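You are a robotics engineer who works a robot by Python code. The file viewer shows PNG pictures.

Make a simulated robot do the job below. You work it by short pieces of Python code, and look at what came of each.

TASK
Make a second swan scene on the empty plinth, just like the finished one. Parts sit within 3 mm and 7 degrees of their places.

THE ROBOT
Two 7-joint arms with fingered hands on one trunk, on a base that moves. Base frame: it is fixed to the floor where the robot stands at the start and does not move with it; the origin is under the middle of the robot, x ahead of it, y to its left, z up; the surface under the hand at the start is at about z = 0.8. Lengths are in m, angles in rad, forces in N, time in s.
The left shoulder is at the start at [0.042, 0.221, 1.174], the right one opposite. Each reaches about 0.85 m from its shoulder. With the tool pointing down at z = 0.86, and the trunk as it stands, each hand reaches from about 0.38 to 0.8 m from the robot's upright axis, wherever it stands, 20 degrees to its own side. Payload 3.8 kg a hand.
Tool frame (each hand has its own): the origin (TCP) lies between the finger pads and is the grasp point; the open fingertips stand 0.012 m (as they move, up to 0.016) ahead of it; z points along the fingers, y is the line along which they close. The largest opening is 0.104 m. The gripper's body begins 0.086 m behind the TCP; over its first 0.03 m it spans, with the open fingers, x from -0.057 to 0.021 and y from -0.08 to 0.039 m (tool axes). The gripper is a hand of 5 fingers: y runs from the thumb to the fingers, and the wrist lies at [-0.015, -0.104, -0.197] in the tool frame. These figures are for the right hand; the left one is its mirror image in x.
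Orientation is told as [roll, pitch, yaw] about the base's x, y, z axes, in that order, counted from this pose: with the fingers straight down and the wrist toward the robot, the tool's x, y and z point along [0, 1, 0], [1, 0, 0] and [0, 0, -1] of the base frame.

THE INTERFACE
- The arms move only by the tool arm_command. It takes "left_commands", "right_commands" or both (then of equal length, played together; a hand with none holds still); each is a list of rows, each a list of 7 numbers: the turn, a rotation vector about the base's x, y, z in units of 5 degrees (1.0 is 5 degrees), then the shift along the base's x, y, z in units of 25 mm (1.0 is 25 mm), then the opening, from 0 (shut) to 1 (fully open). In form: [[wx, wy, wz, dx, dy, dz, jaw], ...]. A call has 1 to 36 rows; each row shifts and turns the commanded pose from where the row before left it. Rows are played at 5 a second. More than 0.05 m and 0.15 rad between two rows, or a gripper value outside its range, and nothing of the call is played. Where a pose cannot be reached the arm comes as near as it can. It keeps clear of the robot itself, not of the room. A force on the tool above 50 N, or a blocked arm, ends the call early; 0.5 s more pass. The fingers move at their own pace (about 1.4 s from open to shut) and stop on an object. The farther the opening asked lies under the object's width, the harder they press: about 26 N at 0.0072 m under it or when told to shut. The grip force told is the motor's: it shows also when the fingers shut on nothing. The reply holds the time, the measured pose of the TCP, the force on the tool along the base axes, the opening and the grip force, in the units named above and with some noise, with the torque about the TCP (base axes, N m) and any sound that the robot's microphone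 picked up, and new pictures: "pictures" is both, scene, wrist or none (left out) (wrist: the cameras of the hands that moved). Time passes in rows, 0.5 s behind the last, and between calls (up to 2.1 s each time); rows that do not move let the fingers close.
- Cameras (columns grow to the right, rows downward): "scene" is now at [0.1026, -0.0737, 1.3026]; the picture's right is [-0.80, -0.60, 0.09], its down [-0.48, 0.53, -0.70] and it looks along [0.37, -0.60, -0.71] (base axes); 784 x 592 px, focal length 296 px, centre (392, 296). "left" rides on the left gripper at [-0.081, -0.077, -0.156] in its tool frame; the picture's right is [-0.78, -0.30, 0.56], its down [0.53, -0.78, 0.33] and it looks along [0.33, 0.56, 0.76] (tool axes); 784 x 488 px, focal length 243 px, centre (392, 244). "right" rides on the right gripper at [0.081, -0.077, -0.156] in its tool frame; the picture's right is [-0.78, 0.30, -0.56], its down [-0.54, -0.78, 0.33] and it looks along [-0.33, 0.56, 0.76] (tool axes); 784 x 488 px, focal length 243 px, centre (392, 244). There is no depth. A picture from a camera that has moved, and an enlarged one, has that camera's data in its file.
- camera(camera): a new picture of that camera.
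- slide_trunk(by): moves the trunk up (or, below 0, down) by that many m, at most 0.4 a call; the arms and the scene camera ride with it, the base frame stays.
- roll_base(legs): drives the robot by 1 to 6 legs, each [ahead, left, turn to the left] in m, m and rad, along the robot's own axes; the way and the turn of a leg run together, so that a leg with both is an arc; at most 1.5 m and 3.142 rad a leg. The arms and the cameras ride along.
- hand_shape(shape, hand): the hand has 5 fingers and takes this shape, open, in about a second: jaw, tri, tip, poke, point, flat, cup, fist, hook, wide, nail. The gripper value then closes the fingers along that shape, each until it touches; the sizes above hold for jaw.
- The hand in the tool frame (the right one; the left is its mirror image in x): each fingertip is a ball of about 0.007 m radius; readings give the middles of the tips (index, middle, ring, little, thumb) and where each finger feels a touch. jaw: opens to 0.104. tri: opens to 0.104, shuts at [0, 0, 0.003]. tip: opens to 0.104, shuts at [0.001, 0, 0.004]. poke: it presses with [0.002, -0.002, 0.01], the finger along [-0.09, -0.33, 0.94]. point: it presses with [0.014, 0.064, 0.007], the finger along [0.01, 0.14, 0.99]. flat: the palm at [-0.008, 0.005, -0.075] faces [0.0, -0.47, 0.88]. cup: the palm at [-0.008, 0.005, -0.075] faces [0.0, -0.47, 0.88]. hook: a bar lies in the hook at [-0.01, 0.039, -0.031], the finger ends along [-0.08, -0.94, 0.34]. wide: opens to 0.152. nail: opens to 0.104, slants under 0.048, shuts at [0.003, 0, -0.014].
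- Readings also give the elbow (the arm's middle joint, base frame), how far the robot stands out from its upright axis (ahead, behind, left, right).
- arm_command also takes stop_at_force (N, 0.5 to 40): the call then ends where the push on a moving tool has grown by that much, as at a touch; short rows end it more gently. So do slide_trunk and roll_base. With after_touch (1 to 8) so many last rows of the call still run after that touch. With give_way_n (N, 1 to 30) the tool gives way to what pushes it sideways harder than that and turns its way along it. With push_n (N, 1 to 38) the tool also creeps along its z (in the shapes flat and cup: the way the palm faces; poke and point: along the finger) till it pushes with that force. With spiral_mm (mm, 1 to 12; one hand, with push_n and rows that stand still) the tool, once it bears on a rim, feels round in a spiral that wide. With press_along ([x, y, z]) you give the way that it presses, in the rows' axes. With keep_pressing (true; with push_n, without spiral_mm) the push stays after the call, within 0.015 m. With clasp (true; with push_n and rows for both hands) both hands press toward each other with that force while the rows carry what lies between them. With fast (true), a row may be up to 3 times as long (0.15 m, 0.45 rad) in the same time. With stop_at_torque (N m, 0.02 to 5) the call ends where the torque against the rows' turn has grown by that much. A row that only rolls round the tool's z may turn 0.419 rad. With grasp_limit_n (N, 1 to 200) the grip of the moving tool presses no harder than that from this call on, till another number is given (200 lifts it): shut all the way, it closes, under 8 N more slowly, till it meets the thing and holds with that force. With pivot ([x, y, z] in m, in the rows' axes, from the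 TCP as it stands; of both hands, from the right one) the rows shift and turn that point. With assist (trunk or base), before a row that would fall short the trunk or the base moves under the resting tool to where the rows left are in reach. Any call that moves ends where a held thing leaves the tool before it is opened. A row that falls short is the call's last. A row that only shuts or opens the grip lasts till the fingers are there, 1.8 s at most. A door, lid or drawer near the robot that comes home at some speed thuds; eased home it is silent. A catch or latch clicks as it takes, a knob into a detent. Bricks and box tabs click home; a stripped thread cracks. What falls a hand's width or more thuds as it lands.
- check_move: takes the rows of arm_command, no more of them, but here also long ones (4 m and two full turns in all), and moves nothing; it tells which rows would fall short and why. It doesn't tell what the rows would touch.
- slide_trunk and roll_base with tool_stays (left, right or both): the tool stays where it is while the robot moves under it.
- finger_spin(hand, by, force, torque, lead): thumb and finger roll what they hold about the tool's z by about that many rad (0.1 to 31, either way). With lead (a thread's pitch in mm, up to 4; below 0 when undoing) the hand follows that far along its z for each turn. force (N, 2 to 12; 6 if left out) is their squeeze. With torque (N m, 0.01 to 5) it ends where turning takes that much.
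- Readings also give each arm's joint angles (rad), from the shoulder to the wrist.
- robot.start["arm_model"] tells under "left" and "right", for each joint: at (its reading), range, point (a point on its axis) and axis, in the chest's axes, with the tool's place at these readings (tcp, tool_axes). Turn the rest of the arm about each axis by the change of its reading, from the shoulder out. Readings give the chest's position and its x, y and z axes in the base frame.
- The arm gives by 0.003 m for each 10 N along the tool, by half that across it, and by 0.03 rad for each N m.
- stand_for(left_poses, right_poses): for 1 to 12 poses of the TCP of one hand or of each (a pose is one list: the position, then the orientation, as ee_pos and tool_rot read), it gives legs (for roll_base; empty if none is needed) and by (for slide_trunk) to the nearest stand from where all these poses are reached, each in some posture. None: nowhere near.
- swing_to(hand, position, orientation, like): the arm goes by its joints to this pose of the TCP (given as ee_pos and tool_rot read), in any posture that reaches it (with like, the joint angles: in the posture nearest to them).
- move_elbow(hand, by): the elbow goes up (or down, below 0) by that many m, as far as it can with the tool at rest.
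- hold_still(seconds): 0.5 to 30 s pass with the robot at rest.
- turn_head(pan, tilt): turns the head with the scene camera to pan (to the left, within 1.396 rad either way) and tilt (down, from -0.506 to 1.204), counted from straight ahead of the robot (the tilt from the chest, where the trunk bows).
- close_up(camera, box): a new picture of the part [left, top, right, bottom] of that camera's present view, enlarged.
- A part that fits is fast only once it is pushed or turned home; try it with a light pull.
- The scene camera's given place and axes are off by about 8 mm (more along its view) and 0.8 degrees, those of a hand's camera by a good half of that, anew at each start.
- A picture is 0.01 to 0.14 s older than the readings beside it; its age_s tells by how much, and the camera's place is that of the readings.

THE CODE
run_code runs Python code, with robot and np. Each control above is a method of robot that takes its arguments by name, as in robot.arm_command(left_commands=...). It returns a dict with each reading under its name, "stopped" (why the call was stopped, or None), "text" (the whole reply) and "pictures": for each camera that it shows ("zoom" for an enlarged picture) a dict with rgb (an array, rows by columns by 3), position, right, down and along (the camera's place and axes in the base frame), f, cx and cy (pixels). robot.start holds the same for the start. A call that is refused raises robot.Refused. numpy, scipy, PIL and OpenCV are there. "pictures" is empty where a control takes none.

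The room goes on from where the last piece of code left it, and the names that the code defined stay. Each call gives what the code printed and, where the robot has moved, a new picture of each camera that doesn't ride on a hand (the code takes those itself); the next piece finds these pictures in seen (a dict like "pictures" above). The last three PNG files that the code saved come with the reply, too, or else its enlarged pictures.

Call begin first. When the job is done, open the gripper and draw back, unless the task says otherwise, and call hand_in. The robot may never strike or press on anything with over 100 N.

Request:
begin()

```text
The code runs in /workdir/runs/start0.
time_s: 0.0
left_ee_pos: [0.3589, -0.0689, 1.1025]
left_tool_rot: [0.0, -0.001, 0.0]
left_wrist_force: [0.3, 0.2, -0.5]
left_wrist_torque: [0.03, 0.0, 0.01]
left_finger_gap: 0.1036
left_grip_force: 0.0
left_shape: jaw
left_fingertips: [[-0.0065, 0.0583, 0.0032], [0.0107, 0.0597, 0.0042], [0.0276, 0.0603, 0.0005], [0.0433, 0.0579, -0.019], [0.0001, -0.0598, 0.0018]]
left_joint angles: [2.039, 0.267, -1.436, 2.072, 1.349, -1.751, 1.766]
left_elbow: [0.3115, 0.27, 1.278]
right_ee_pos: [0.3191, -0.3817, 1.1331]
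right_tool_rot: [0.0, 0.0, -0.001]
right_wrist_force: [-0.3, -0.2, 0.6]
right_wrist_torque: [0.02, -0.01, 0.01]
right_finger_gap: 0.1036
right_grip_force: 0.1
right_shape: jaw
right_fingertips: [[0.0061, 0.0579, 0.0039], [-0.0111, 0.059, 0.0034], [-0.0281, 0.0584, 0.0004], [-0.0434, 0.0574, -0.019], [0.0003, -0.0599, 0.0023]]
right_joint angles: [1.461, 2.128, -0.824, 2.368, 1.843, -1.251, 0.361]
right_elbow: [-0.084, -0.4829, 1.2235]
trunk travel left (down, up): [-0.25, 0.206]
robot x, y, heading: [0.0034, 0.0014, -0.0]
stands out: [0.434, 0.316, 0.332, 0.554]
chest position: [0.0027, 0.0004, 1.1777]
chest axes: [[0.9936, 0.0, -0.1129], [0.0, 1.0, 0.0001], [0.1129, -0.0001, 0.9936]]
head pan, tilt: [-0.929, 0.724]
at 0 s; pictures: scene
```

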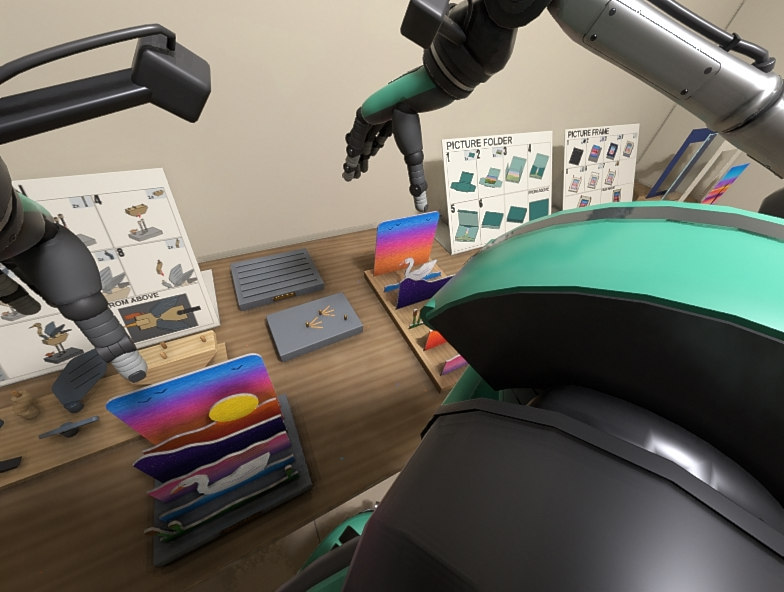

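```python
import numpy as np, cv2, json
from PIL import Image
print(robot.start.keys())
print(robot.start['arm_model'])
def save(p,name):
    Image.fromarray(p['rgb']).save(name)
for c in ['left','right']:
    r=robot.camera(camera=c)
    p=r['pictures'][c]
    save(p,c+'.png')
    print({k:v for k,v in p.items() if k!='rgb'})
r=robot.close_up(camera='scene',box=[180,180,500,420])
print(r['text'])
save(r['pictures']['zoom'],'z.png')
```

```text
dict_keys(['stopped', 'text', 'time_s', 'left_ee_pos', 'left_tool_rot', 'left_wrist_force', 'left_wrist_torque', 'left_finger_gap', 'left_grip_force', 'left_shape', 'left_fingertips', 'left_joint angles', 'left_elbow', 'right_ee_pos', 'right_tool_rot', 'right_wrist_force', 'right_wrist_torque', 'right_finger_gap', 'right_grip_force', 'right_shape', 'right_fingertips', 'right_joint angles', 'right_elbow', 'trunk travel left (down, up)', 'robot x, y, heading', 'stands out', 'chest position', 'chest axes', 'head pan, tilt', 'pictures', 'arm_model'])
{'left': {'at': [2.03889, 0.26669, -1.43693, 2.07153, 1.34844, -1.75091, 1.7661], 'range': [[-1.15192, 2.96706], [-0.40143, 2.56563], [-2.56563, 2.56563], [0.03491, 2.51327], [-2.86234, 2.86234], [-2.00713, 2.00713], [-3.00197, 3.00197]], 'point': [[0.0398, 0.1522, 0.0002], [0.0398, 0.2212, 0.0002], [0.1152, 0.2443, 0.0384], [0.2963, 0.2699, 0.1343], [0.2936, 0.1619, 0.1489], [0.2353, -0.0534, 0.1487], [0.2731, -0.0534, 0.1088]], 'axis': [[0.0, -1.0, 0.0001], [-0.4513, 0.0001, 0.8924], [-0.8608, -0.2636, -0.4353], [0.4786, -0.1289, -0.8685], [0.2617, 0.9652, 0.001], [-0.7119, 0.1937, -0.6751], [-0.6881, 0.0001, 0.7256]], 'slides': [False, False, False, False, False, False, False], 'tcp': [0.3613, -0.0684, -0.0355], 'tool_axes': [[-0.0001, 1.0, -0.0003], [0.9936, 0.0002, 0.1128], [0.1128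, -0.0003, -0.9936]]}, 'right': {'at': [1.46171, 2.12738, -0.82397, 2.36754, 1.84324, -1.25227, 0.36111], 'range': [[-1.15192, 2.96706], [-0.40143, 2.56563], [-2.56563, 2.56563], [0.03491, 2.51327], [-2.86234, 2.86234], [-2.00713, 2.00713], [-3.00197, 3.00197]], 'point': [[0.0398, -0.152, 0.0003], [0.0398, -0.221, 0.0003], [-0.0062, -0.2954, 0.0053], [-0.093, -0.4804, 0.035], [0.001, -0.4709, 0.0893], [0.1929, -0.3959, 0.1749], [0.2307, -0.3959, 0.1349]], 'axis': [[0.0, -1.0, 0.0001], [-0.1087, -0.0001, -0.9941], [-0.5251, -0.8491, 0.0575], [-0.4935, 0.3589, 0.7922], [0.8602, 0.3362, 0.3835], [0.2567, -0.9352, 0.244], [0.6879, -0.0005, -0.7258]], 'slides': [False, False, False, False, False, False, False], 'tcp': [0.3189, -0.381, -0.0094], 'tool_axes': [[-0.0004, 1.0, -0.001], [0.9936, 0.0005, 0.1126], [0.1126, -0.001, -0.9936]]}}
{'position': array([ 0.2799, -0.1491,  1.2569]), 'right': array([-0.2957, -0.7772, -0.5555]), 'down': array([-0.7776,  0.5336, -0.3327]), 'along': array([ 0.555 ,  0.3335, -0.7621]), 'f': 243.2, 'cx': 392.0, 'cy': 244.0, 'age_s': 0.031}
{'position': array([ 0.2429, -0.3004,  1.2867]), 'right': array([ 0.2968, -0.7752,  0.5577]), 'down': array([-0.7762, -0.5359, -0.3319]), 'along': array([ 0.5562, -0.3344, -0.7608]), 'f': 243.2, 'cx': 392.0, 'cy': 244.0, 'age_s': 0.052}
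2.45 times; it has an f, cx and cy of its own
at 0 s; pictures: left.png, right.png, z.png
```

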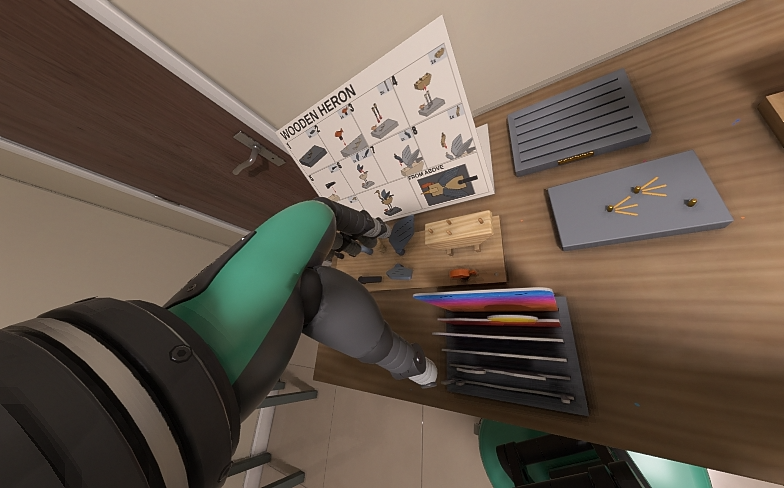

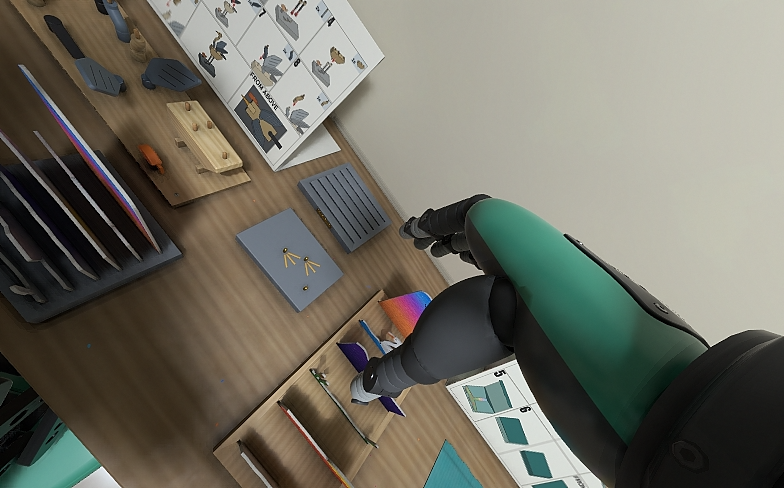

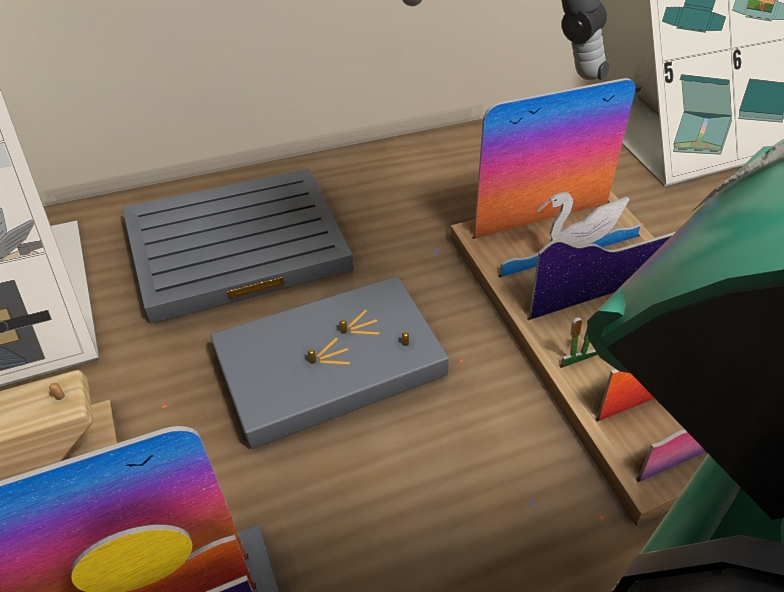

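```python
from scipy.spatial.transform import Rotation as Rot
np.set_printoptions(precision=4,suppress=True)
def ray(p,u,v):
    d=np.array(p['along'])+np.array(p['right'])*(u-p['cx'])/p['f']+np.array(p['down'])*(v-p['cy'])/p['f']
    return d/np.linalg.norm(d)
def onz(p,u,v,z):
    d=ray(p,u,v);o=np.array(p['position']);return o+d*(z-o[2])/d[2]
def proj(p,X):
    X=np.array(X,float)-np.array(p['position'])
    a=X@np.array(p['along'])
    return np.stack([p['cx']+p['f']*(X@np.array(p['right']))/a,p['cy']+p['f']*(X@np.array(p['down']))/a],-1)
def tri(obs):
    A=np.zeros((3,3));b=np.zeros(3)
    for p,u,v in obs:
        d=ray(p,u,v);M=np.eye(3)-np.outer(d,d);A+=M;b+=M@np.array(p['position'])
    X=np.linalg.solve(A,b)
    return X,[np.round(proj(p,X)-[u,v],1) for p,u,v in obs]
S=robot.start['pictures']['scene']
L=robot.camera(camera='left')['pictures']['left'];R=robot.camera(camera='right')['pictures']['right']
Z=r['pictures']['zoom']
for n,obs in dict(pl_fl=[(Z,146,308),(L,516,170),(R,298,184)],pl_fr=[(Z,353,255),(L,651,136),(R,351,251)],pl_bl=[(Z,123,207),(L,508,114),(R,347,164)],pl_br=[(Z,309,170),(L,624,69),(R,390,221)],
   h_fl=[(Z,248,432),(L,562,247),(R,236,237)]).items():
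    print(n,tri(obs))
for n,uv in dict(rack_bl=(363,272),rack_fl=(441,392),fin_fr=(312,484),fin_fl=(156,570),tab1=(315,520),tab2=(400,475),back1=(230,260),back2=(370,228)).items():
    print(n,onz(S,*uv,0.8))
```

```text
pl_fl (array([ 0.5763, -0.2491,  0.8198]), [array([ 6.3, -1.1]), array([-2. ,  1.5]), array([ 0.5, -1. ])])
pl_fr (array([ 0.5027, -0.4177,  0.8129]), [array([ 4.7, -1.5]), array([-4.6, -2.2]), array([-2. ,  1.3])])
pl_bl (array([ 0.7052, -0.3097,  0.8236]), [array([ 3.8, -1.9]), array([-2.3,  0.8]), array([-0.2,  0.5])])
pl_br (array([ 0.6307, -0.4745,  0.8213]), [array([ 1.8, -4.1]), array([-4.5, -0.4]), array([-1.7,  2.4])])
h_fl (array([ 0.4085, -0.2235,  0.823 ]), [array([8.5, 0.4]), array([-1.9,  0. ]), array([-0.2, -2.2])])
rack_bl [ 0.4733 -0.5177  0.8   ]
rack_fl [ 0.1484 -0.3612  0.8   ]
fin_fr [ 0.2229 -0.1167  0.8   ]
fin_fl [0.3004 0.0562 0.8   ]
tab1 [ 0.1885 -0.0905  0.8   ]
tab2 [ 0.1292 -0.2049  0.8   ]
back1 [ 0.748  -0.3248  0.8   ]
back2 [ 0.5916 -0.6868  0.8   ]
at 0 s; pictures: none, as the robot has not moved
```

```python
ims=[]
for i,(pan,tilt) in enumerate([(0.0,0.9),(0.9,0.6),(-1.39,0.4)]):
    r=robot.turn_head(pan=pan,tilt=tilt)
    save(r['pictures']['scene'],f'h{i}.png')
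print(r['text'])
```

```text
time_s: 5.8
left_ee_pos: [0.3589, -0.069, 1.1025]
left_tool_rot: [0.0, -0.001, 0.0]
left_wrist_force: [-0.2, -0.4, -0.5]
left_wrist_torque: [0.02, 0.01, 0.03]
left_finger_gap: 0.1036
left_grip_force: 0.1
left_shape: jaw
left_fingertips: [[-0.0065, 0.0583, 0.0032], [0.0107, 0.0597, 0.0042], [0.0276, 0.0603, 0.0005], [0.0433, 0.0579, -0.019], [0.0001, -0.0598, 0.0018]]
left_joint angles: [2.039, 0.267, -1.436, 2.072, 1.349, -1.751, 1.766]
left_elbow: [0.3115, 0.27, 1.278]
right_ee_pos: [0.3191, -0.3817, 1.1331]
right_tool_rot: [0.0, 0.0, -0.001]
right_wrist_force: [-0.4, -0.4, -0.3]
right_wrist_torque: [0.0, 0.04, 0.02]
right_finger_gap: 0.1036
right_grip_force: 0.2
right_shape: jaw
right_fingertips: [[0.0061, 0.0579, 0.0039], [-0.0111, 0.059, 0.0034], [-0.0281, 0.0584, 0.0004], [-0.0434, 0.0574, -0.019], [0.0003, -0.0599, 0.0023]]
right_joint angles: [1.461, 2.128, -0.824, 2.368, 1.843, -1.251, 0.361]
right_elbow: [-0.084, -0.4829, 1.2235]
trunk travel left (down, up): [-0.25, 0.206]
robot x, y, heading: [0.0034, 0.0014, -0.0]
stands out: [0.434, 0.316, 0.332, 0.554]
chest position: [0.0026, 0.0004, 1.1777]
chest axes: [[0.9936, 0.0, -0.1129], [0.0, 1.0, 0.0001], [0.1129, -0.0001, 0.9936]]
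head pan, tilt: [-1.388, 0.401]
at 6 s; pictures: scene, h0.png, h1.png, h2.png
```

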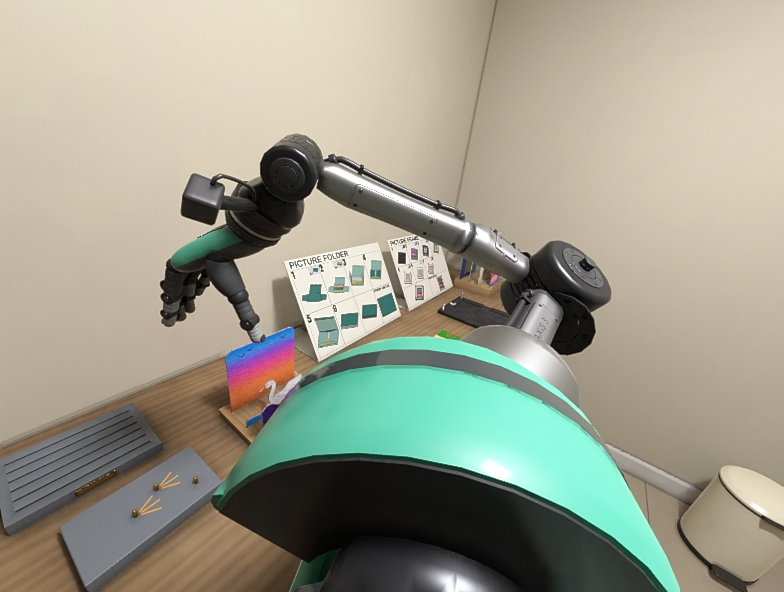

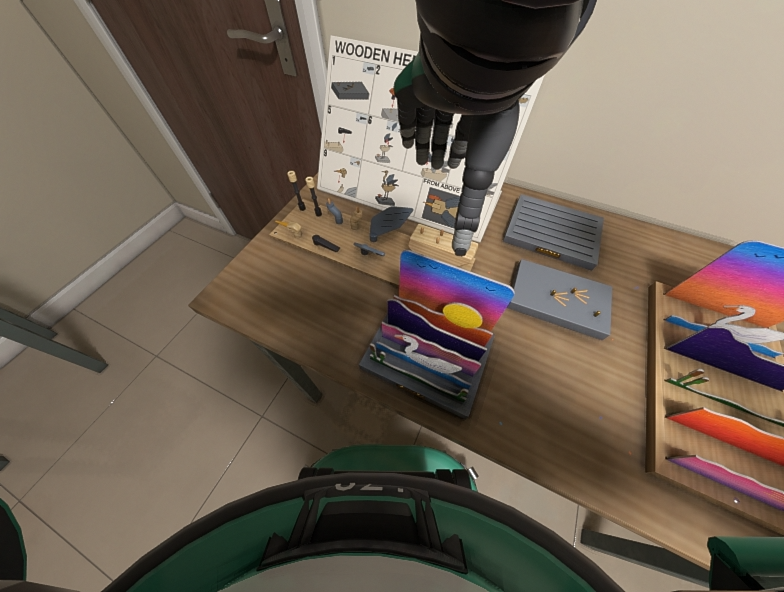

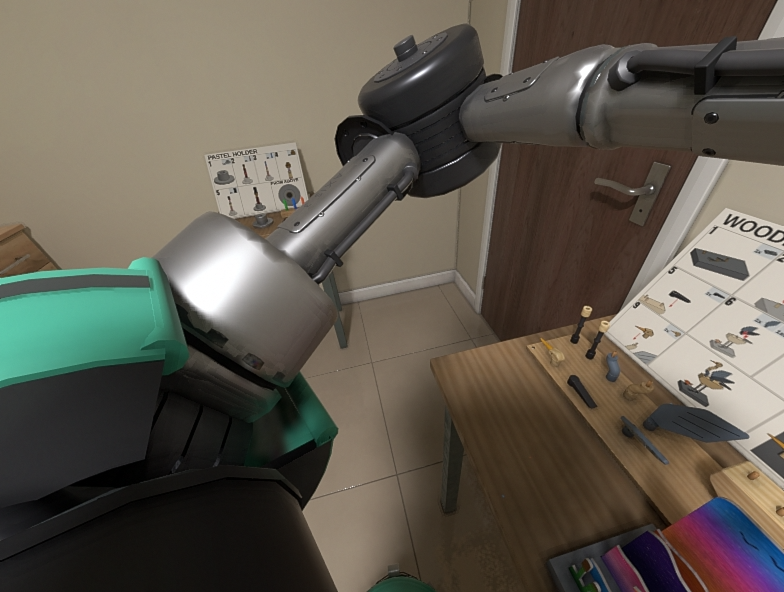

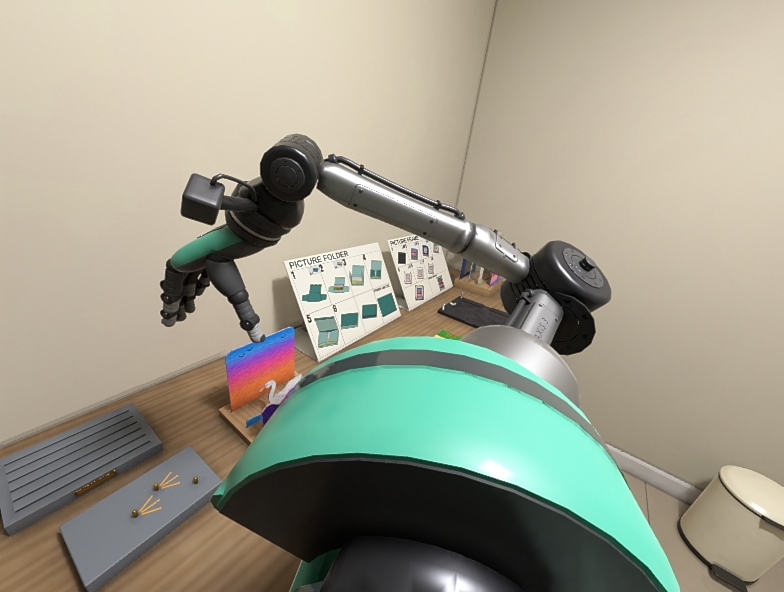

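```python
r=robot.turn_head(pan=-0.3,tilt=0.95)
S1=r['pictures']['scene']
def zoom(cam,box,name=None):
    p=robot.close_up(camera=cam,box=[int(b) for b in box])['pictures']['zoom']
    if name: save(p,name)
    return p
c=proj(S1,[0.32,-0.06,0.86]);print(c)
Zf=zoom('scene',[c[0]-110,c[1]-95,c[0]+110,c[1]+95],'z1.png')
c=proj(S1,[0.28,-0.52,0.83]);print(c)
Zr=zoom('scene',[max(0,c[0]-170),c[1]-160,min(784,c[0]+170),c[1]+150],'z2.png')
```

```text
[367.7588 316.2846]
[612.9728 279.4871]
at 7 s; pictures: scene, z1.png, z2.png
```

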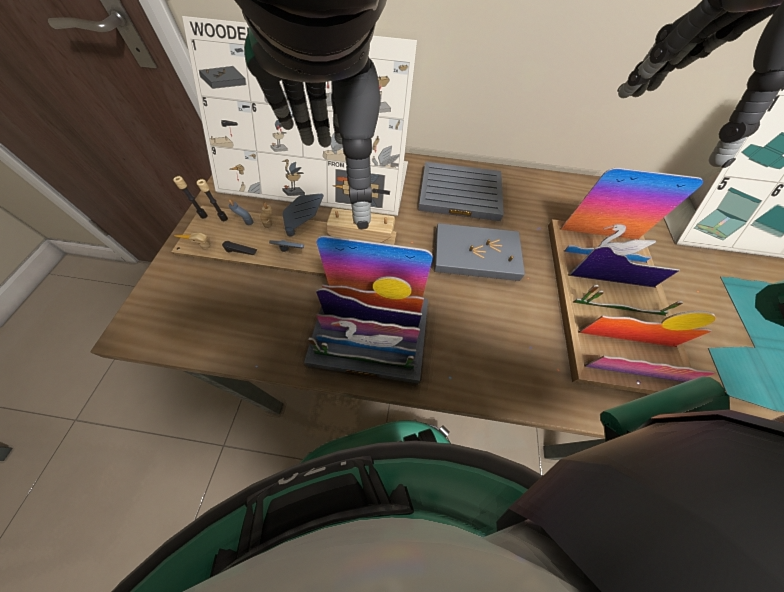

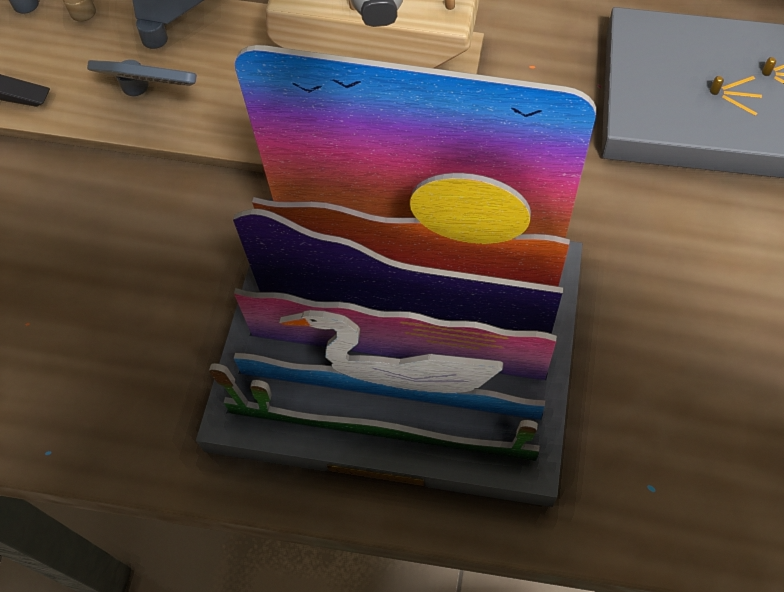

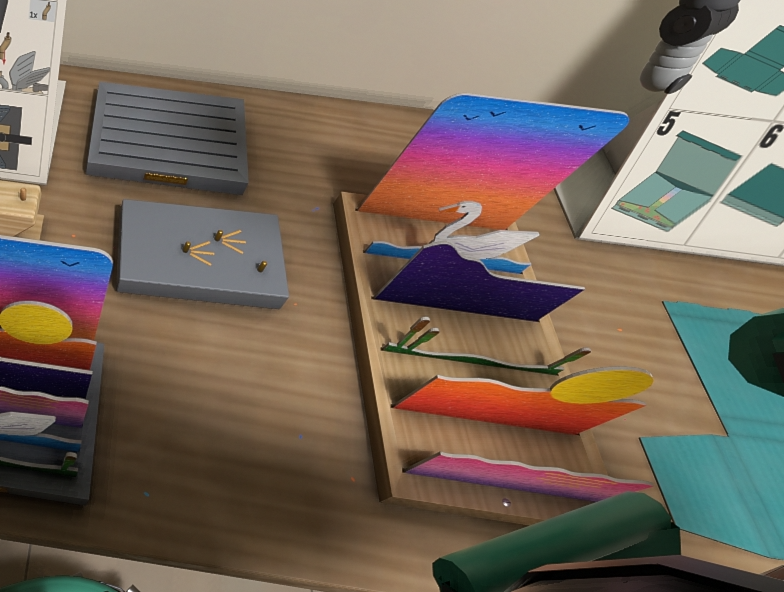

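```python
th=np.radians(-24.5)
def toT(X):
    X=np.array(X,float);c,s=np.cos(th),np.sin(th)
    return np.stack([c*X[...,0]+s*X[...,1],-s*X[...,0]+c*X[...,1],X[...,2]],-1)
for n,uv,z in [('legL',(280,410),0),('legR',(546,452),0),('edgeL',(93,351),.8),('edgeM',(400,401),.8),('edgeR',(598,436),.8),('base',(400,423),0.25),('base',(447,432),0.25),('base',(305,455),0.25),('cardR',(397,215),.8),('cardL',(215,195),.8),('card2',(678,245),.8),('back',(410,153),.8),('back',(590,175),.8)]:
    print(n,toT(onz(S1,*uv,z)))
r=robot.turn_head(pan=-0.5,tilt=1.2)
print(r['text'])
```

```text
legL [0.2537 0.459  0.    ]
legR [ 0.2404 -0.6038  0.    ]
edgeL [0.2178 0.5179 0.8   ]
edgeM [0.2073 0.0111 0.8   ]
edgeR [ 0.1971 -0.2906  0.8   ]
base [ 0.2401 -0.0166  0.25  ]
base [ 0.2334 -0.1688  0.25  ]
base [0.1125 0.2602 0.25  ]
cardR [0.5978 0.0629 0.8   ]
cardL [0.5926 0.4755 0.8   ]
card2 [ 0.608  -0.5478  0.8   ]
back [0.8192 0.0557 0.8   ]
back [ 0.8118 -0.4009  0.8   ]
time_s: 8.7
left_ee_pos: [0.3588, -0.0689, 1.1025]
left_tool_rot: [0.0, -0.001, 0.0]
left_wrist_force: [0.2, -0.5, -0.2]
left_wrist_torque: [0.0, -0.01, 0.01]
left_finger_gap: 0.1036
left_grip_force: 0.0
left_shape: jaw
left_fingertips: [[-0.0065, 0.0583, 0.0032], [0.0107, 0.0597, 0.0042], [0.0276, 0.0603, 0.0005], [0.0433, 0.0579, -0.019], [0.0001, -0.0598, 0.0018]]
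left_joint angles: [2.039, 0.267, -1.436, 2.072, 1.349, -1.751, 1.766]
left_elbow: [0.3115, 0.27, 1.278]
right_ee_pos: [0.319, -0.3817, 1.1332]
right_tool_rot: [0.0, 0.0, -0.001]
right_wrist_force: [-1.0, 0.4, 0.2]
right_wrist_torque: [-0.02, 0.01, -0.01]
right_finger_gap: 0.1036
right_grip_force: 0.1
right_shape: jaw
right_fingertips: [[0.0061, 0.0579, 0.0039], [-0.0111, 0.059, 0.0034], [-0.0281, 0.0584, 0.0004], [-0.0434, 0.0574, -0.019], [0.0003, -0.0599, 0.0023]]
right_joint angles: [1.461, 2.128, -0.824, 2.368, 1.843, -1.251, 0.361]
right_elbow: [-0.084, -0.4829, 1.2235]
trunk travel left (down, up): [-0.25, 0.206]
robot x, y, heading: [0.0034, 0.0014, -0.0]
stands out: [0.434, 0.316, 0.332, 0.554]
chest position: [0.0026, 0.0004, 1.1777]
chest axes: [[0.9936, 0.0, -0.1128], [0.0, 1.0, 0.0001], [0.1128, -0.0001, 0.9936]]
head pan, tilt: [-0.497, 1.201]
at 9 s; pictures: scene
```

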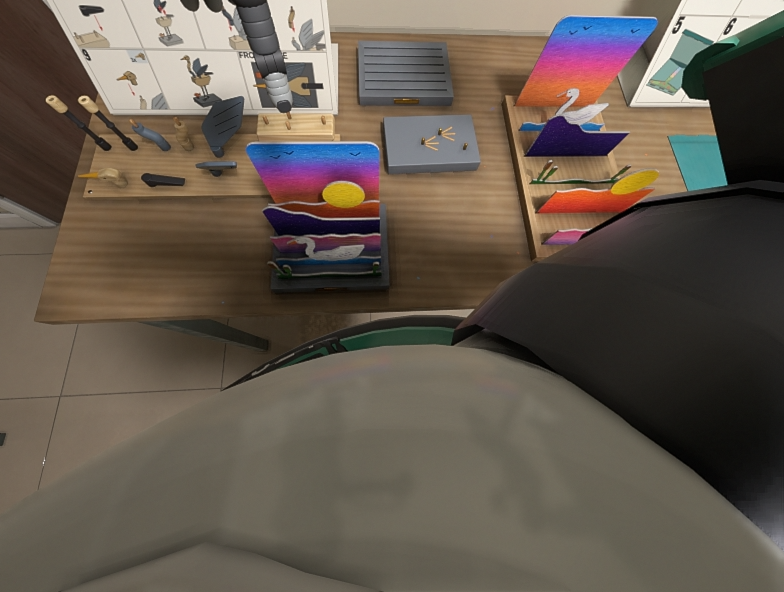

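```python
r=robot.turn_head(pan=-0.3,tilt=0.85)
r=robot.roll_base(legs=[[0,0,-0.45]])
print(r['text'])
```

```text
time_s: 11.5
left_ee_pos: [0.2919, -0.2176, 1.1017]
left_tool_rot: [0.0, 0.0, -0.451]
left_wrist_force: [0.9, -0.5, 0.1]
left_wrist_torque: [-0.01, -0.01, -0.01]
left_finger_gap: 0.1036
left_grip_force: 0.1
left_shape: jaw
left_fingertips: [[-0.0065, 0.0583, 0.0032], [0.0107, 0.0597, 0.0042], [0.0276, 0.0603, 0.0005], [0.0433, 0.0579, -0.019], [0.0001, -0.0598, 0.0018]]
left_joint angles: [2.039, 0.265, -1.436, 2.072, 1.349, -1.752, 1.766]
left_elbow: [0.3982, 0.1041, 1.2779]
right_ee_pos: [0.1199, -0.4823, 1.1323]
right_tool_rot: [0.0, -0.002, -0.449]
right_wrist_force: [-0.6, 0.4, -0.4]
right_wrist_torque: [0.0, 0.02, -0.01]
right_finger_gap: 0.1036
right_grip_force: 0.0
right_shape: jaw
right_fingertips: [[0.0061, 0.0579, 0.0039], [-0.0111, 0.059, 0.0034], [-0.0281, 0.0584, 0.0004], [-0.0434, 0.0574, -0.019], [0.0003, -0.0599, 0.0023]]
right_joint angles: [1.463, 2.129, -0.826, 2.368, 1.843, -1.251, 0.361]
right_elbow: [-0.289, -0.3942, 1.2221]
trunk travel left (down, up): [-0.25, 0.206]
robot x, y, heading: [0.0013, 0.002, -0.453]
stands out: [0.434, 0.365, 0.351, 0.554]
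chest position: [0.0028, -0.0011, 1.1782]
chest axes: [[0.8941, -0.4334, -0.1126], [0.4362, 0.8998, 0.0004], [0.1012, -0.0495, 0.9936]]
head pan, tilt: [-0.3, 0.85]
at 11 s; pictures: scene
```

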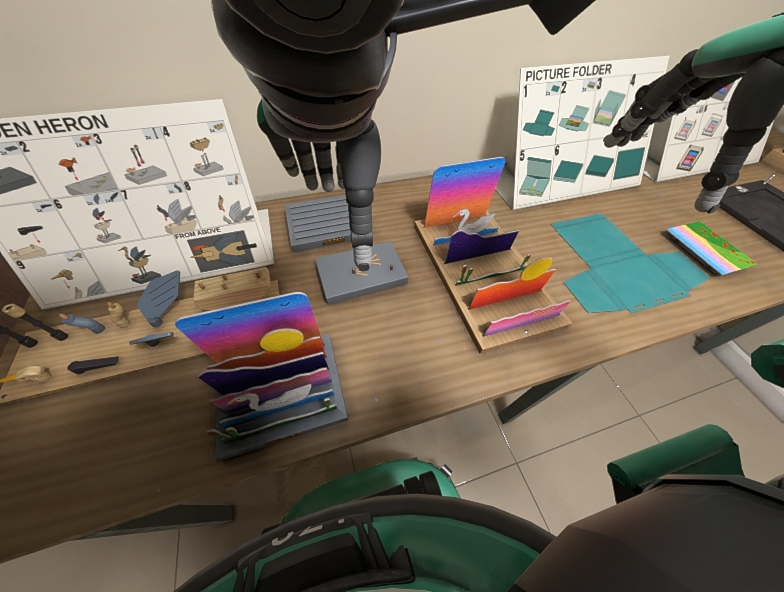

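```python
th=-0.453
RT=Rot.from_euler('z',th).as_matrix()   # T -> base
R0=np.array([[0,1,0],[1,0,0],[0,0,-1.]]).T
state={'r':r}
JAW={'left':1.0,'right':1.0}
def upd(r):
    if 'left_ee_pos' in r or 'right_ee_pos' in r:
        d=dict(state['r']); d.update(r); state['r']=d
    return r
def pose(h,r=None):
    r=r or state['r']
    return RT.T@np.array(r[h+'_ee_pos']), RT.T@Rot.from_euler('xyz',r[h+'_tool_rot']).as_matrix()@R0
def ori(roll=0,pitch=0,yaw=0):
    return Rot.from_euler('xyz',[roll,pitch,yaw],degrees=True).as_matrix()@R0
def eul(R): return Rot.from_matrix(R@R0.T).as_euler('xyz',degrees=True)
def picT(p,h=None):
    q=dict(p)
    for k in ['position','right','down','along']: q[k]=RT.T@np.array(p[k])
    return q
def mkrows(p0,R_0,p1,R_1,jaw,step=0.025,astep=0.1,n=None):
    dp=RT@(np.array(p1)-p0); w=RT@Rot.from_matrix(R_1@R_0.T).as_rotvec()
    if n is None: n=int(max(1,np.ceil(np.linalg.norm(dp)/step),np.ceil(np.linalg.norm(w)/astep)))
    return [[*map(float,np.degrees(w/n)/5),*map(float,dp/n/0.025),float(jaw)] for _ in range(n)]
def brief(h,r=None):
    r=r or state['r']; p,Rm=pose(h,r)
    print(h,'p',p,'rpy',np.round(eul(Rm),2),'F',np.round(RT.T@np.array(r[h+'_wrist_force']),1),'Tq',np.round(RT.T@np.array(r[h+'_wrist_torque']),2),'gap',r[h+'_finger_gap'],'grip',r[h+'_grip_force'],'stopped:',r.get('stopped'))
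def goto(h,p=None,Rm=None,jaw=None,step=0.025,astep=0.1,quiet=False,**kw):
    p0,R_0=pose(h)
    if p is None:p=p0
    if Rm is None:Rm=R_0
    if jaw is not None: JAW[h]=jaw
    rows=mkrows(p0,R_0,p,Rm,JAW[h],step,astep)
    for i in range(0,len(rows),36):
        r=upd(robot.arm_command(**{h+'_commands':rows[i:i+36]},**kw))
        if r['stopped']: break
    if not quiet or r['stopped']: brief(h)
    return r
def chk(h,p,Rm):
    p0,R_0=pose(h)
    rows=mkrows(p0,R_0,p,Rm,JAW[h],0.05,0.15)
    return robot.check_move(**{h+'_commands':rows})['text']
def cam(c,name=None):
    p=picT(robot.camera(camera=c)['pictures'][c])
    p['cam']=c
    if c!='scene': p['pose']=pose(c)
    if name: save(p,name)
    return p
def zoom(c,box,name=None):
    p=picT(robot.close_up(camera=c,box=[int(round(b)) for b in box])['pictures']['zoom'])
    p['cam']=c
    if c!='scene': p['pose']=pose(c)
    if name: save(p,name)
    return p
brief('left');brief('right')
print(chk('left',[0.33,0.25,1.13],ori()))
goto('left',[0.33,0.25,1.13],ori())
r=upd(robot.turn_head(pan=-0.25,tilt=0.75))
print(r['text'])
```

```text
left p [ 0.3577 -0.0679  1.1017] rpy [0.   0.   0.11] F [ 1.  -0.1  0.1] Tq [-0.   -0.01 -0.01] gap 0.1036 grip 0.1 stopped: None
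right p [ 0.3189 -0.3812  1.1323] rpy [ 0.   -0.11  0.23] F [-0.7  0.1 -0.4] Tq [-0.01  0.02 -0.01] gap 0.1036 grip 0.0 stopped: None
left hand would fall short: row 5, 6, 7 (row 5: joint 4 at its end (1 is at the shoulder); short by 0.012 m and 0.0 rad; the last pose is in reach with the trunk moved by -0.05 m; with assist the robot looks for a place from which the rows are in reach)
left fingertips at the last pose, as now bent (base frame): [[0.456, 0.05, 1.127], [0.464, 0.064, 1.126], [0.472, 0.079, 1.13], [0.476, 0.094, 1.149], [0.353, 0.106, 1.128]]
left p [0.3425 0.1417 1.12  ] rpy [-0.11  0.    0.11] F [0.7 0.1 0.8] Tq [ 0.01 -0.   -0.01] gap 0.1036 grip 0.0 stopped: None
time_s: 14.7
left_ee_pos: [0.37, -0.0226, 1.1201]
left_tool_rot: [-0.002, 0.0, -0.451]
left_wrist_force: [-0.5, -0.1, 0.5]
left_wrist_torque: [0.0, 0.01, -0.02]
left_finger_gap: 0.1036
left_grip_force: 0.1
left_shape: jaw
left_fingertips: [[-0.0065, 0.0583, 0.0032], [0.0107, 0.0597, 0.0042], [0.0276, 0.0603, 0.0005], [0.0433, 0.0579, -0.019], [0.0001, -0.0598, 0.0018]]
left_joint angles: [2.0, 1.107, -1.253, 2.513, 1.501, -1.7, 1.379]
left_elbow: [0.373, 0.3432, 1.2316]
right_ee_pos: [0.1216, -0.4812, 1.1318]
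right_tool_rot: [0.0, 0.0, -0.449]
right_wrist_force: [0.5, 0.6, 0.2]
right_wrist_torque: [-0.01, 0.03, -0.01]
right_finger_gap: 0.1036
right_grip_force: 0.0
right_shape: jaw
right_fingertips: [[0.0061, 0.0579, 0.0039], [-0.0111, 0.059, 0.0034], [-0.0281, 0.0584, 0.0004], [-0.0434, 0.0574, -0.019], [0.0003, -0.0599, 0.0023]]
right_joint angles: [1.463, 2.128, -0.824, 2.368, 1.845, -1.253, 0.361]
right_elbow: [-0.2839, -0.3945, 1.223]
trunk travel left (down, up): [-0.25, 0.206]
robot x, y, heading: [0.0013, 0.002, -0.452]
stands out: [0.417, 0.365, 0.531, 0.554]
chest position: [0.0022, -0.001, 1.1778]
chest axes: [[0.8946, -0.4323, -0.1132], [0.4351, 0.9004, 0.0], [0.1019, -0.0493, 0.9936]]
head pan, tilt: [-0.25, 0.75]
at 15 s; pictures: scene
```

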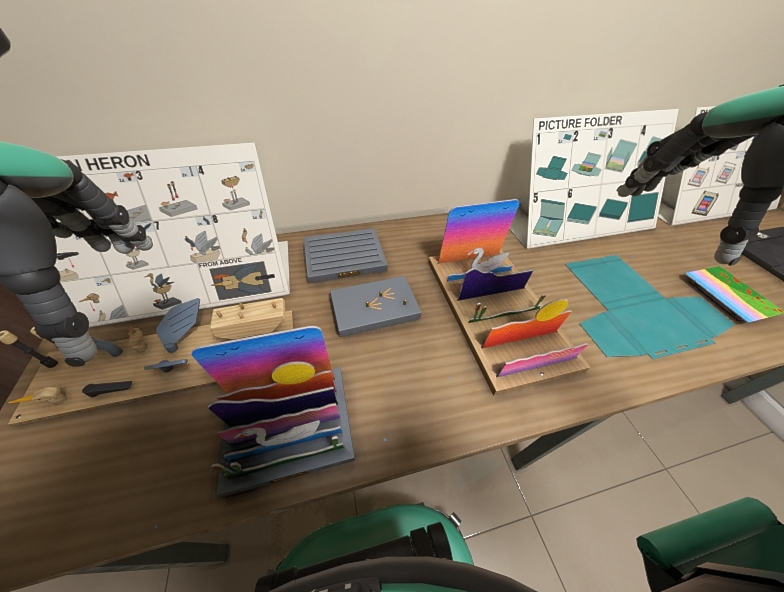

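```python
S2=cam('scene')
Zp=zoom('scene',[285,205,416,304],'z1.png')
Zr=zoom('scene',[400,190,620,400],'z2.png')
Zf=zoom('scene',[170,315,380,505],'z3.png')
for z in (Zp,Zr,Zf): print(z['rgb'].shape,z['f'],z['cx'],z['cy'])
print(S2['position'],S2['along'])
```

```text
(592, 784, 3) 1770.0 640.2 544.2
(592, 784, 3) 834.4 59.4 298.8
(592, 784, 3) 922.2 756.5 -59.2
[ 0.1351 -0.022   1.2963] [ 0.6278 -0.1792 -0.7574]
at 15 s; pictures: z1.png, z2.png, z3.png
```

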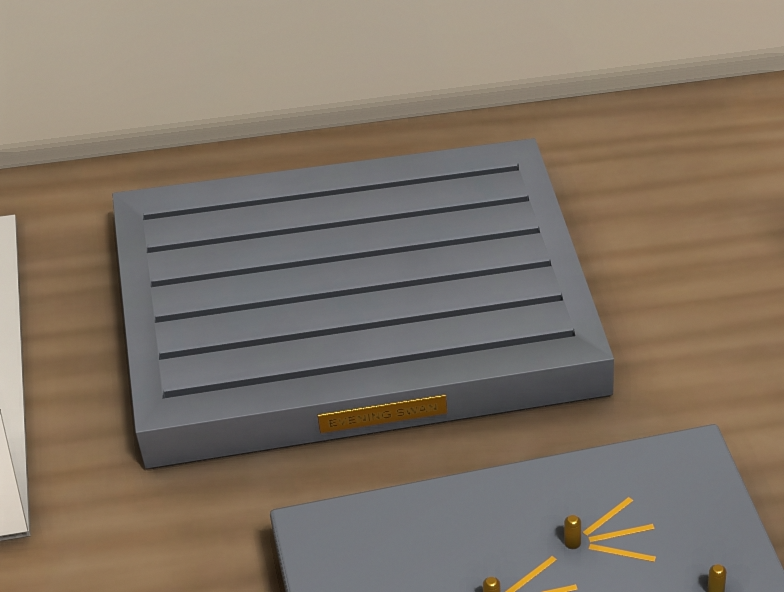

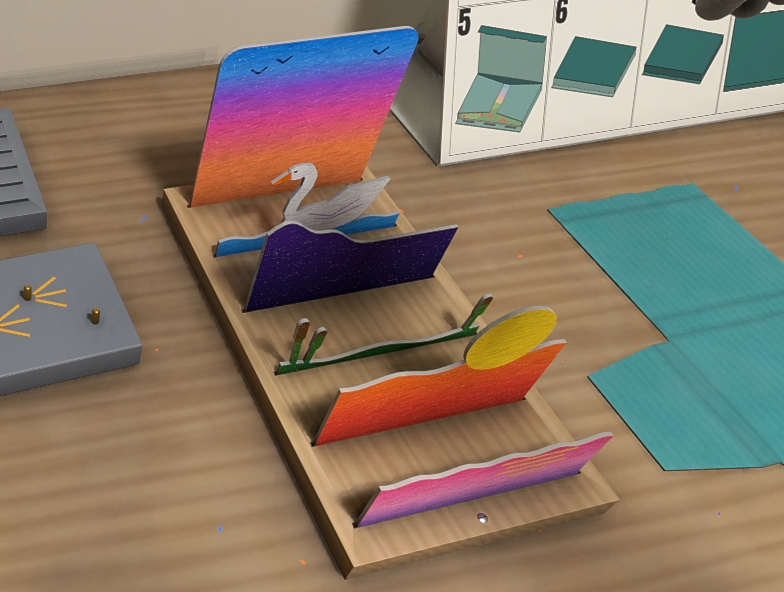

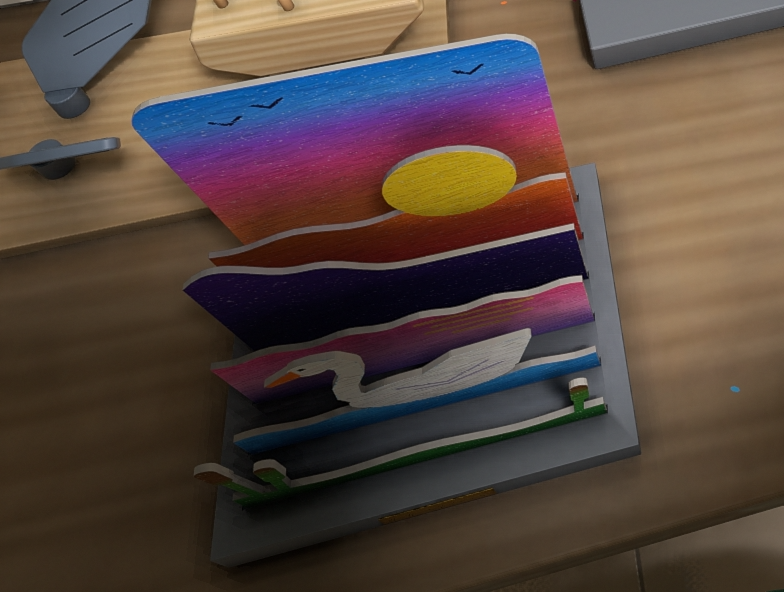

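```python
for n,uv in dict(bl=(113,193),br=(536,139),fl=(137,433),fr=(613,358)).items(): print(n,onz(Zp,*uv,0.82))
print(onz(Zp,145,468,0.8),onz(Zp,613,395,0.8))
for a,b in zip([(144,217),(147,250),(151,285),(155,320),(159,357),(163,395)],[(518,167),(528,198),(539,230),(550,263),(562,297),(574,333)]):
    print(onz(Zp,*a,0.82),onz(Zp,*b,0.82))
print('rack')
for a,b in zip([(189,206),(214,256),(243,311),(277,373),(313,444),(356,525)],[(364,179),(397,225),(434,276),(477,333),(526,398),(580,472)]):
    print(onz(Zr,*a,0.815),onz(Zr,*b,0.815))
def onx(p,u,v,x):
    d=ray(p,u,v);o=np.array(p['position']);return o+d*(x-o[0])/d[0]
print(onz(Zr,346,578,.8),onz(Zr,344,563,.815))
```

```text
bl [0.769  0.0353 0.82  ]
br [ 0.7689 -0.1472  0.82  ]
fl [0.6238 0.0345 0.82  ]
fr [ 0.6253 -0.1476  0.82  ]
[0.625  0.0352 0.8   ] [ 0.625  -0.1479  0.8   ]
[0.7502 0.0237 0.82  ] [ 0.751  -0.1354  0.82  ]
[0.7286 0.0239 0.82  ] [ 0.7292 -0.1353  0.82  ]
[0.7064 0.0238 0.82  ] [ 0.7075 -0.1355  0.82  ]
[0.6851 0.0237 0.82  ] [ 0.6859 -0.1356  0.82  ]
[0.6634 0.0237 0.82  ] [ 0.6644 -0.1359  0.82  ]
[0.642  0.0237 0.82  ] [ 0.6425 -0.1359  0.82  ]
rack
[ 0.6106 -0.2684  0.815 ] [ 0.6103 -0.4323  0.815 ]
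[ 0.5507 -0.268   0.815 ] [ 0.551  -0.4319  0.815 ]
[ 0.4916 -0.2688  0.815 ] [ 0.4919 -0.4318  0.815 ]
[ 0.4321 -0.2705  0.815 ] [ 0.4325 -0.433   0.815 ]
[ 0.3724 -0.2703  0.815 ] [ 0.3724 -0.4342  0.815 ]
[ 0.3126 -0.2713  0.815 ] [ 0.3125 -0.4342  0.815 ]
[ 0.2876 -0.2565  0.8   ] [ 0.2918 -0.2526  0.815 ]
at 15 s; pictures: none, as the robot has not moved
```

```python
print(chk('right',[0.48,-0.08,1.2],ori(0,0,90)))
print(chk('right',[0.48,-0.15,1.15],ori(0,0,0)))
print(chk('right',[0.70,-0.056,0.85],ori(0,0,0)))
print(chk('right',[0.755,-0.056,0.96],ori(0,0,0)))
print(chk('right',[0.312,-0.35,0.85],ori(0,0,0)))
```

```text
every row is in reach
right fingertips at the last pose, as now bent (base frame): [[0.416, -0.228, 1.198], [0.431, -0.235, 1.197], [0.447, -0.242, 1.201], [0.459, -0.251, 1.22], [0.369, -0.336, 1.199]]
every row is in reach
right fingertips at the last pose, as now bent (base frame): [[0.419, -0.366, 1.148], [0.413, -0.382, 1.147], [0.405, -0.397, 1.151], [0.397, -0.409, 1.17], [0.312, -0.32, 1.149]]
every row is in reach
right fingertips at the last pose, as now bent (base frame): [[0.659, -0.377, 0.848], [0.652, -0.393, 0.847], [0.645, -0.408, 0.851], [0.636, -0.421, 0.87], [0.551, -0.331, 0.849]]
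every row is in reach
right fingertips at the last pose, as now bent (base frame): [[0.708, -0.401, 0.958], [0.701, -0.417, 0.957], [0.694, -0.432, 0.961], [0.686, -0.445, 0.98], [0.6, -0.355, 0.959]]
right hand would fall short: row 2, 3, 4, 5, 6 (row 2: joint 4 at its end (1 is at the shoulder); short by 0.012 m and 0.0 rad; another posture of the arm reaches the last pose; with assist the robot looks for a place from which the rows are in reach)
right fingertips at the last pose, as now bent (base frame): [[0.181, -0.472, 0.848], [0.175, -0.488, 0.847], [0.167, -0.503, 0.851], [0.159, -0.516, 0.87], [0.073, -0.426, 0.849]]
at 15 s; pictures: scene
```

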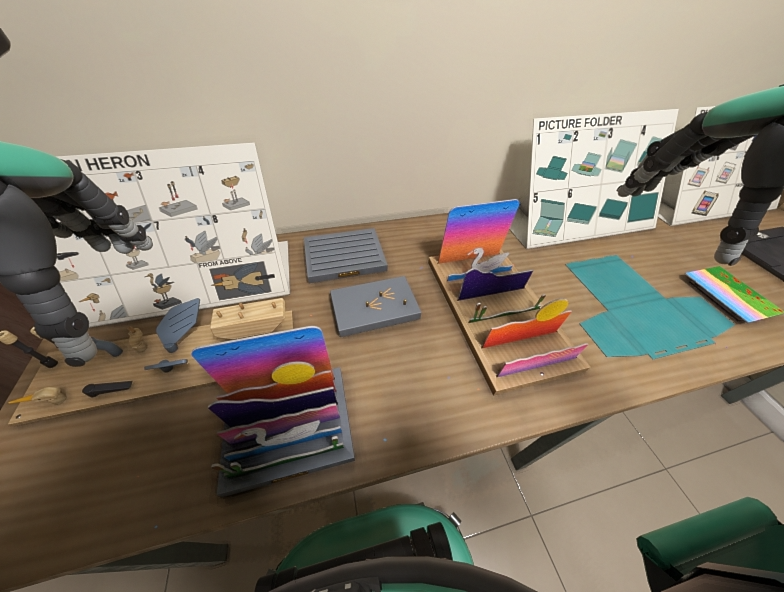

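```python
goto('right',[0.48,-0.2,1.17],ori(0,0,0))
goto('right',[0.48,-0.08,1.22],ori(0,0,90),jaw=0.25)
r=upd(robot.turn_head(pan=-0.15,tilt=0.1))
print(r['text'])
S=cam('scene','s.png')
c=proj(S,pose('right')[0]);print(c)
Zh=zoom('scene',[c[0]-110,c[1]-140,c[0]+110,c[1]+26],'z1.png')
cam('right','w.png');
```

```text
right p [ 0.4799 -0.2004  1.1714] rpy [-0.23  0.11  0.17] F [-0.1  0.5  0.3] Tq [-0.02 -0.03 -0.03] gap 0.1037 grip 0.0 stopped: None
right p [ 0.4791 -0.0809  1.2179] rpy [ 0.4  -0.11 89.84] F [ 0.3  0.3 -0.5] Tq [-0.03 -0.04  0.  ] gap 0.0262 grip 0.1 stopped: None
time_s: 23.0
left_ee_pos: [0.3678, -0.021, 1.1197]
left_tool_rot: [-0.002, 0.0, -0.451]
left_wrist_force: [0.9, -0.3, 0.5]
left_wrist_torque: [-0.01, 0.0, 0.0]
left_finger_gap: 0.1036
left_grip_force: 0.0
left_shape: jaw
left_fingertips: [[-0.0065, 0.0583, 0.0032], [0.0107, 0.0597, 0.0042], [0.0276, 0.0603, 0.0005], [0.0433, 0.0579, -0.019], [0.0001, -0.0598, 0.0018]]
left_joint angles: [1.997, 1.11, -1.255, 2.513, 1.497, -1.698, 1.375]
left_elbow: [0.3734, 0.3428, 1.2312]
right_ee_pos: [0.3954, -0.2823, 1.218]
right_tool_rot: [0.008, -0.002, 1.114]
right_wrist_force: [0.2, 1.0, 0.1]
right_wrist_torque: [0.01, 0.02, 0.02]
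right_finger_gap: 0.0262
right_grip_force: 0.2
right_shape: jaw
right_fingertips: [[0.0064, 0.0204, 0.0046], [-0.0116, 0.0204, 0.0037], [-0.0267, 0.022, 0.0005], [-0.0438, 0.0226, -0.0124], [0.0005, -0.0209, 0.0028]]
right_joint angles: [1.665, 0.496, -0.771, 1.396, 1.817, -1.815, -0.522]
right_elbow: [0.1312, -0.4424, 1.1886]
trunk travel left (down, up): [-0.25, 0.206]
robot x, y, heading: [0.0013, 0.002, -0.452]
stands out: [0.545, 0.365, 0.531, 0.421]
chest position: [0.0026, -0.0, 1.1791]
chest axes: [[0.8946, -0.4324, -0.1127], [0.4351, 0.9004, 0.0], [0.1015, -0.049, 0.9936]]
head pan, tilt: [-0.152, 0.099]
[404.6682 355.0251]
at 23 s; pictures: scene, s.png, z1.png, w.png
```

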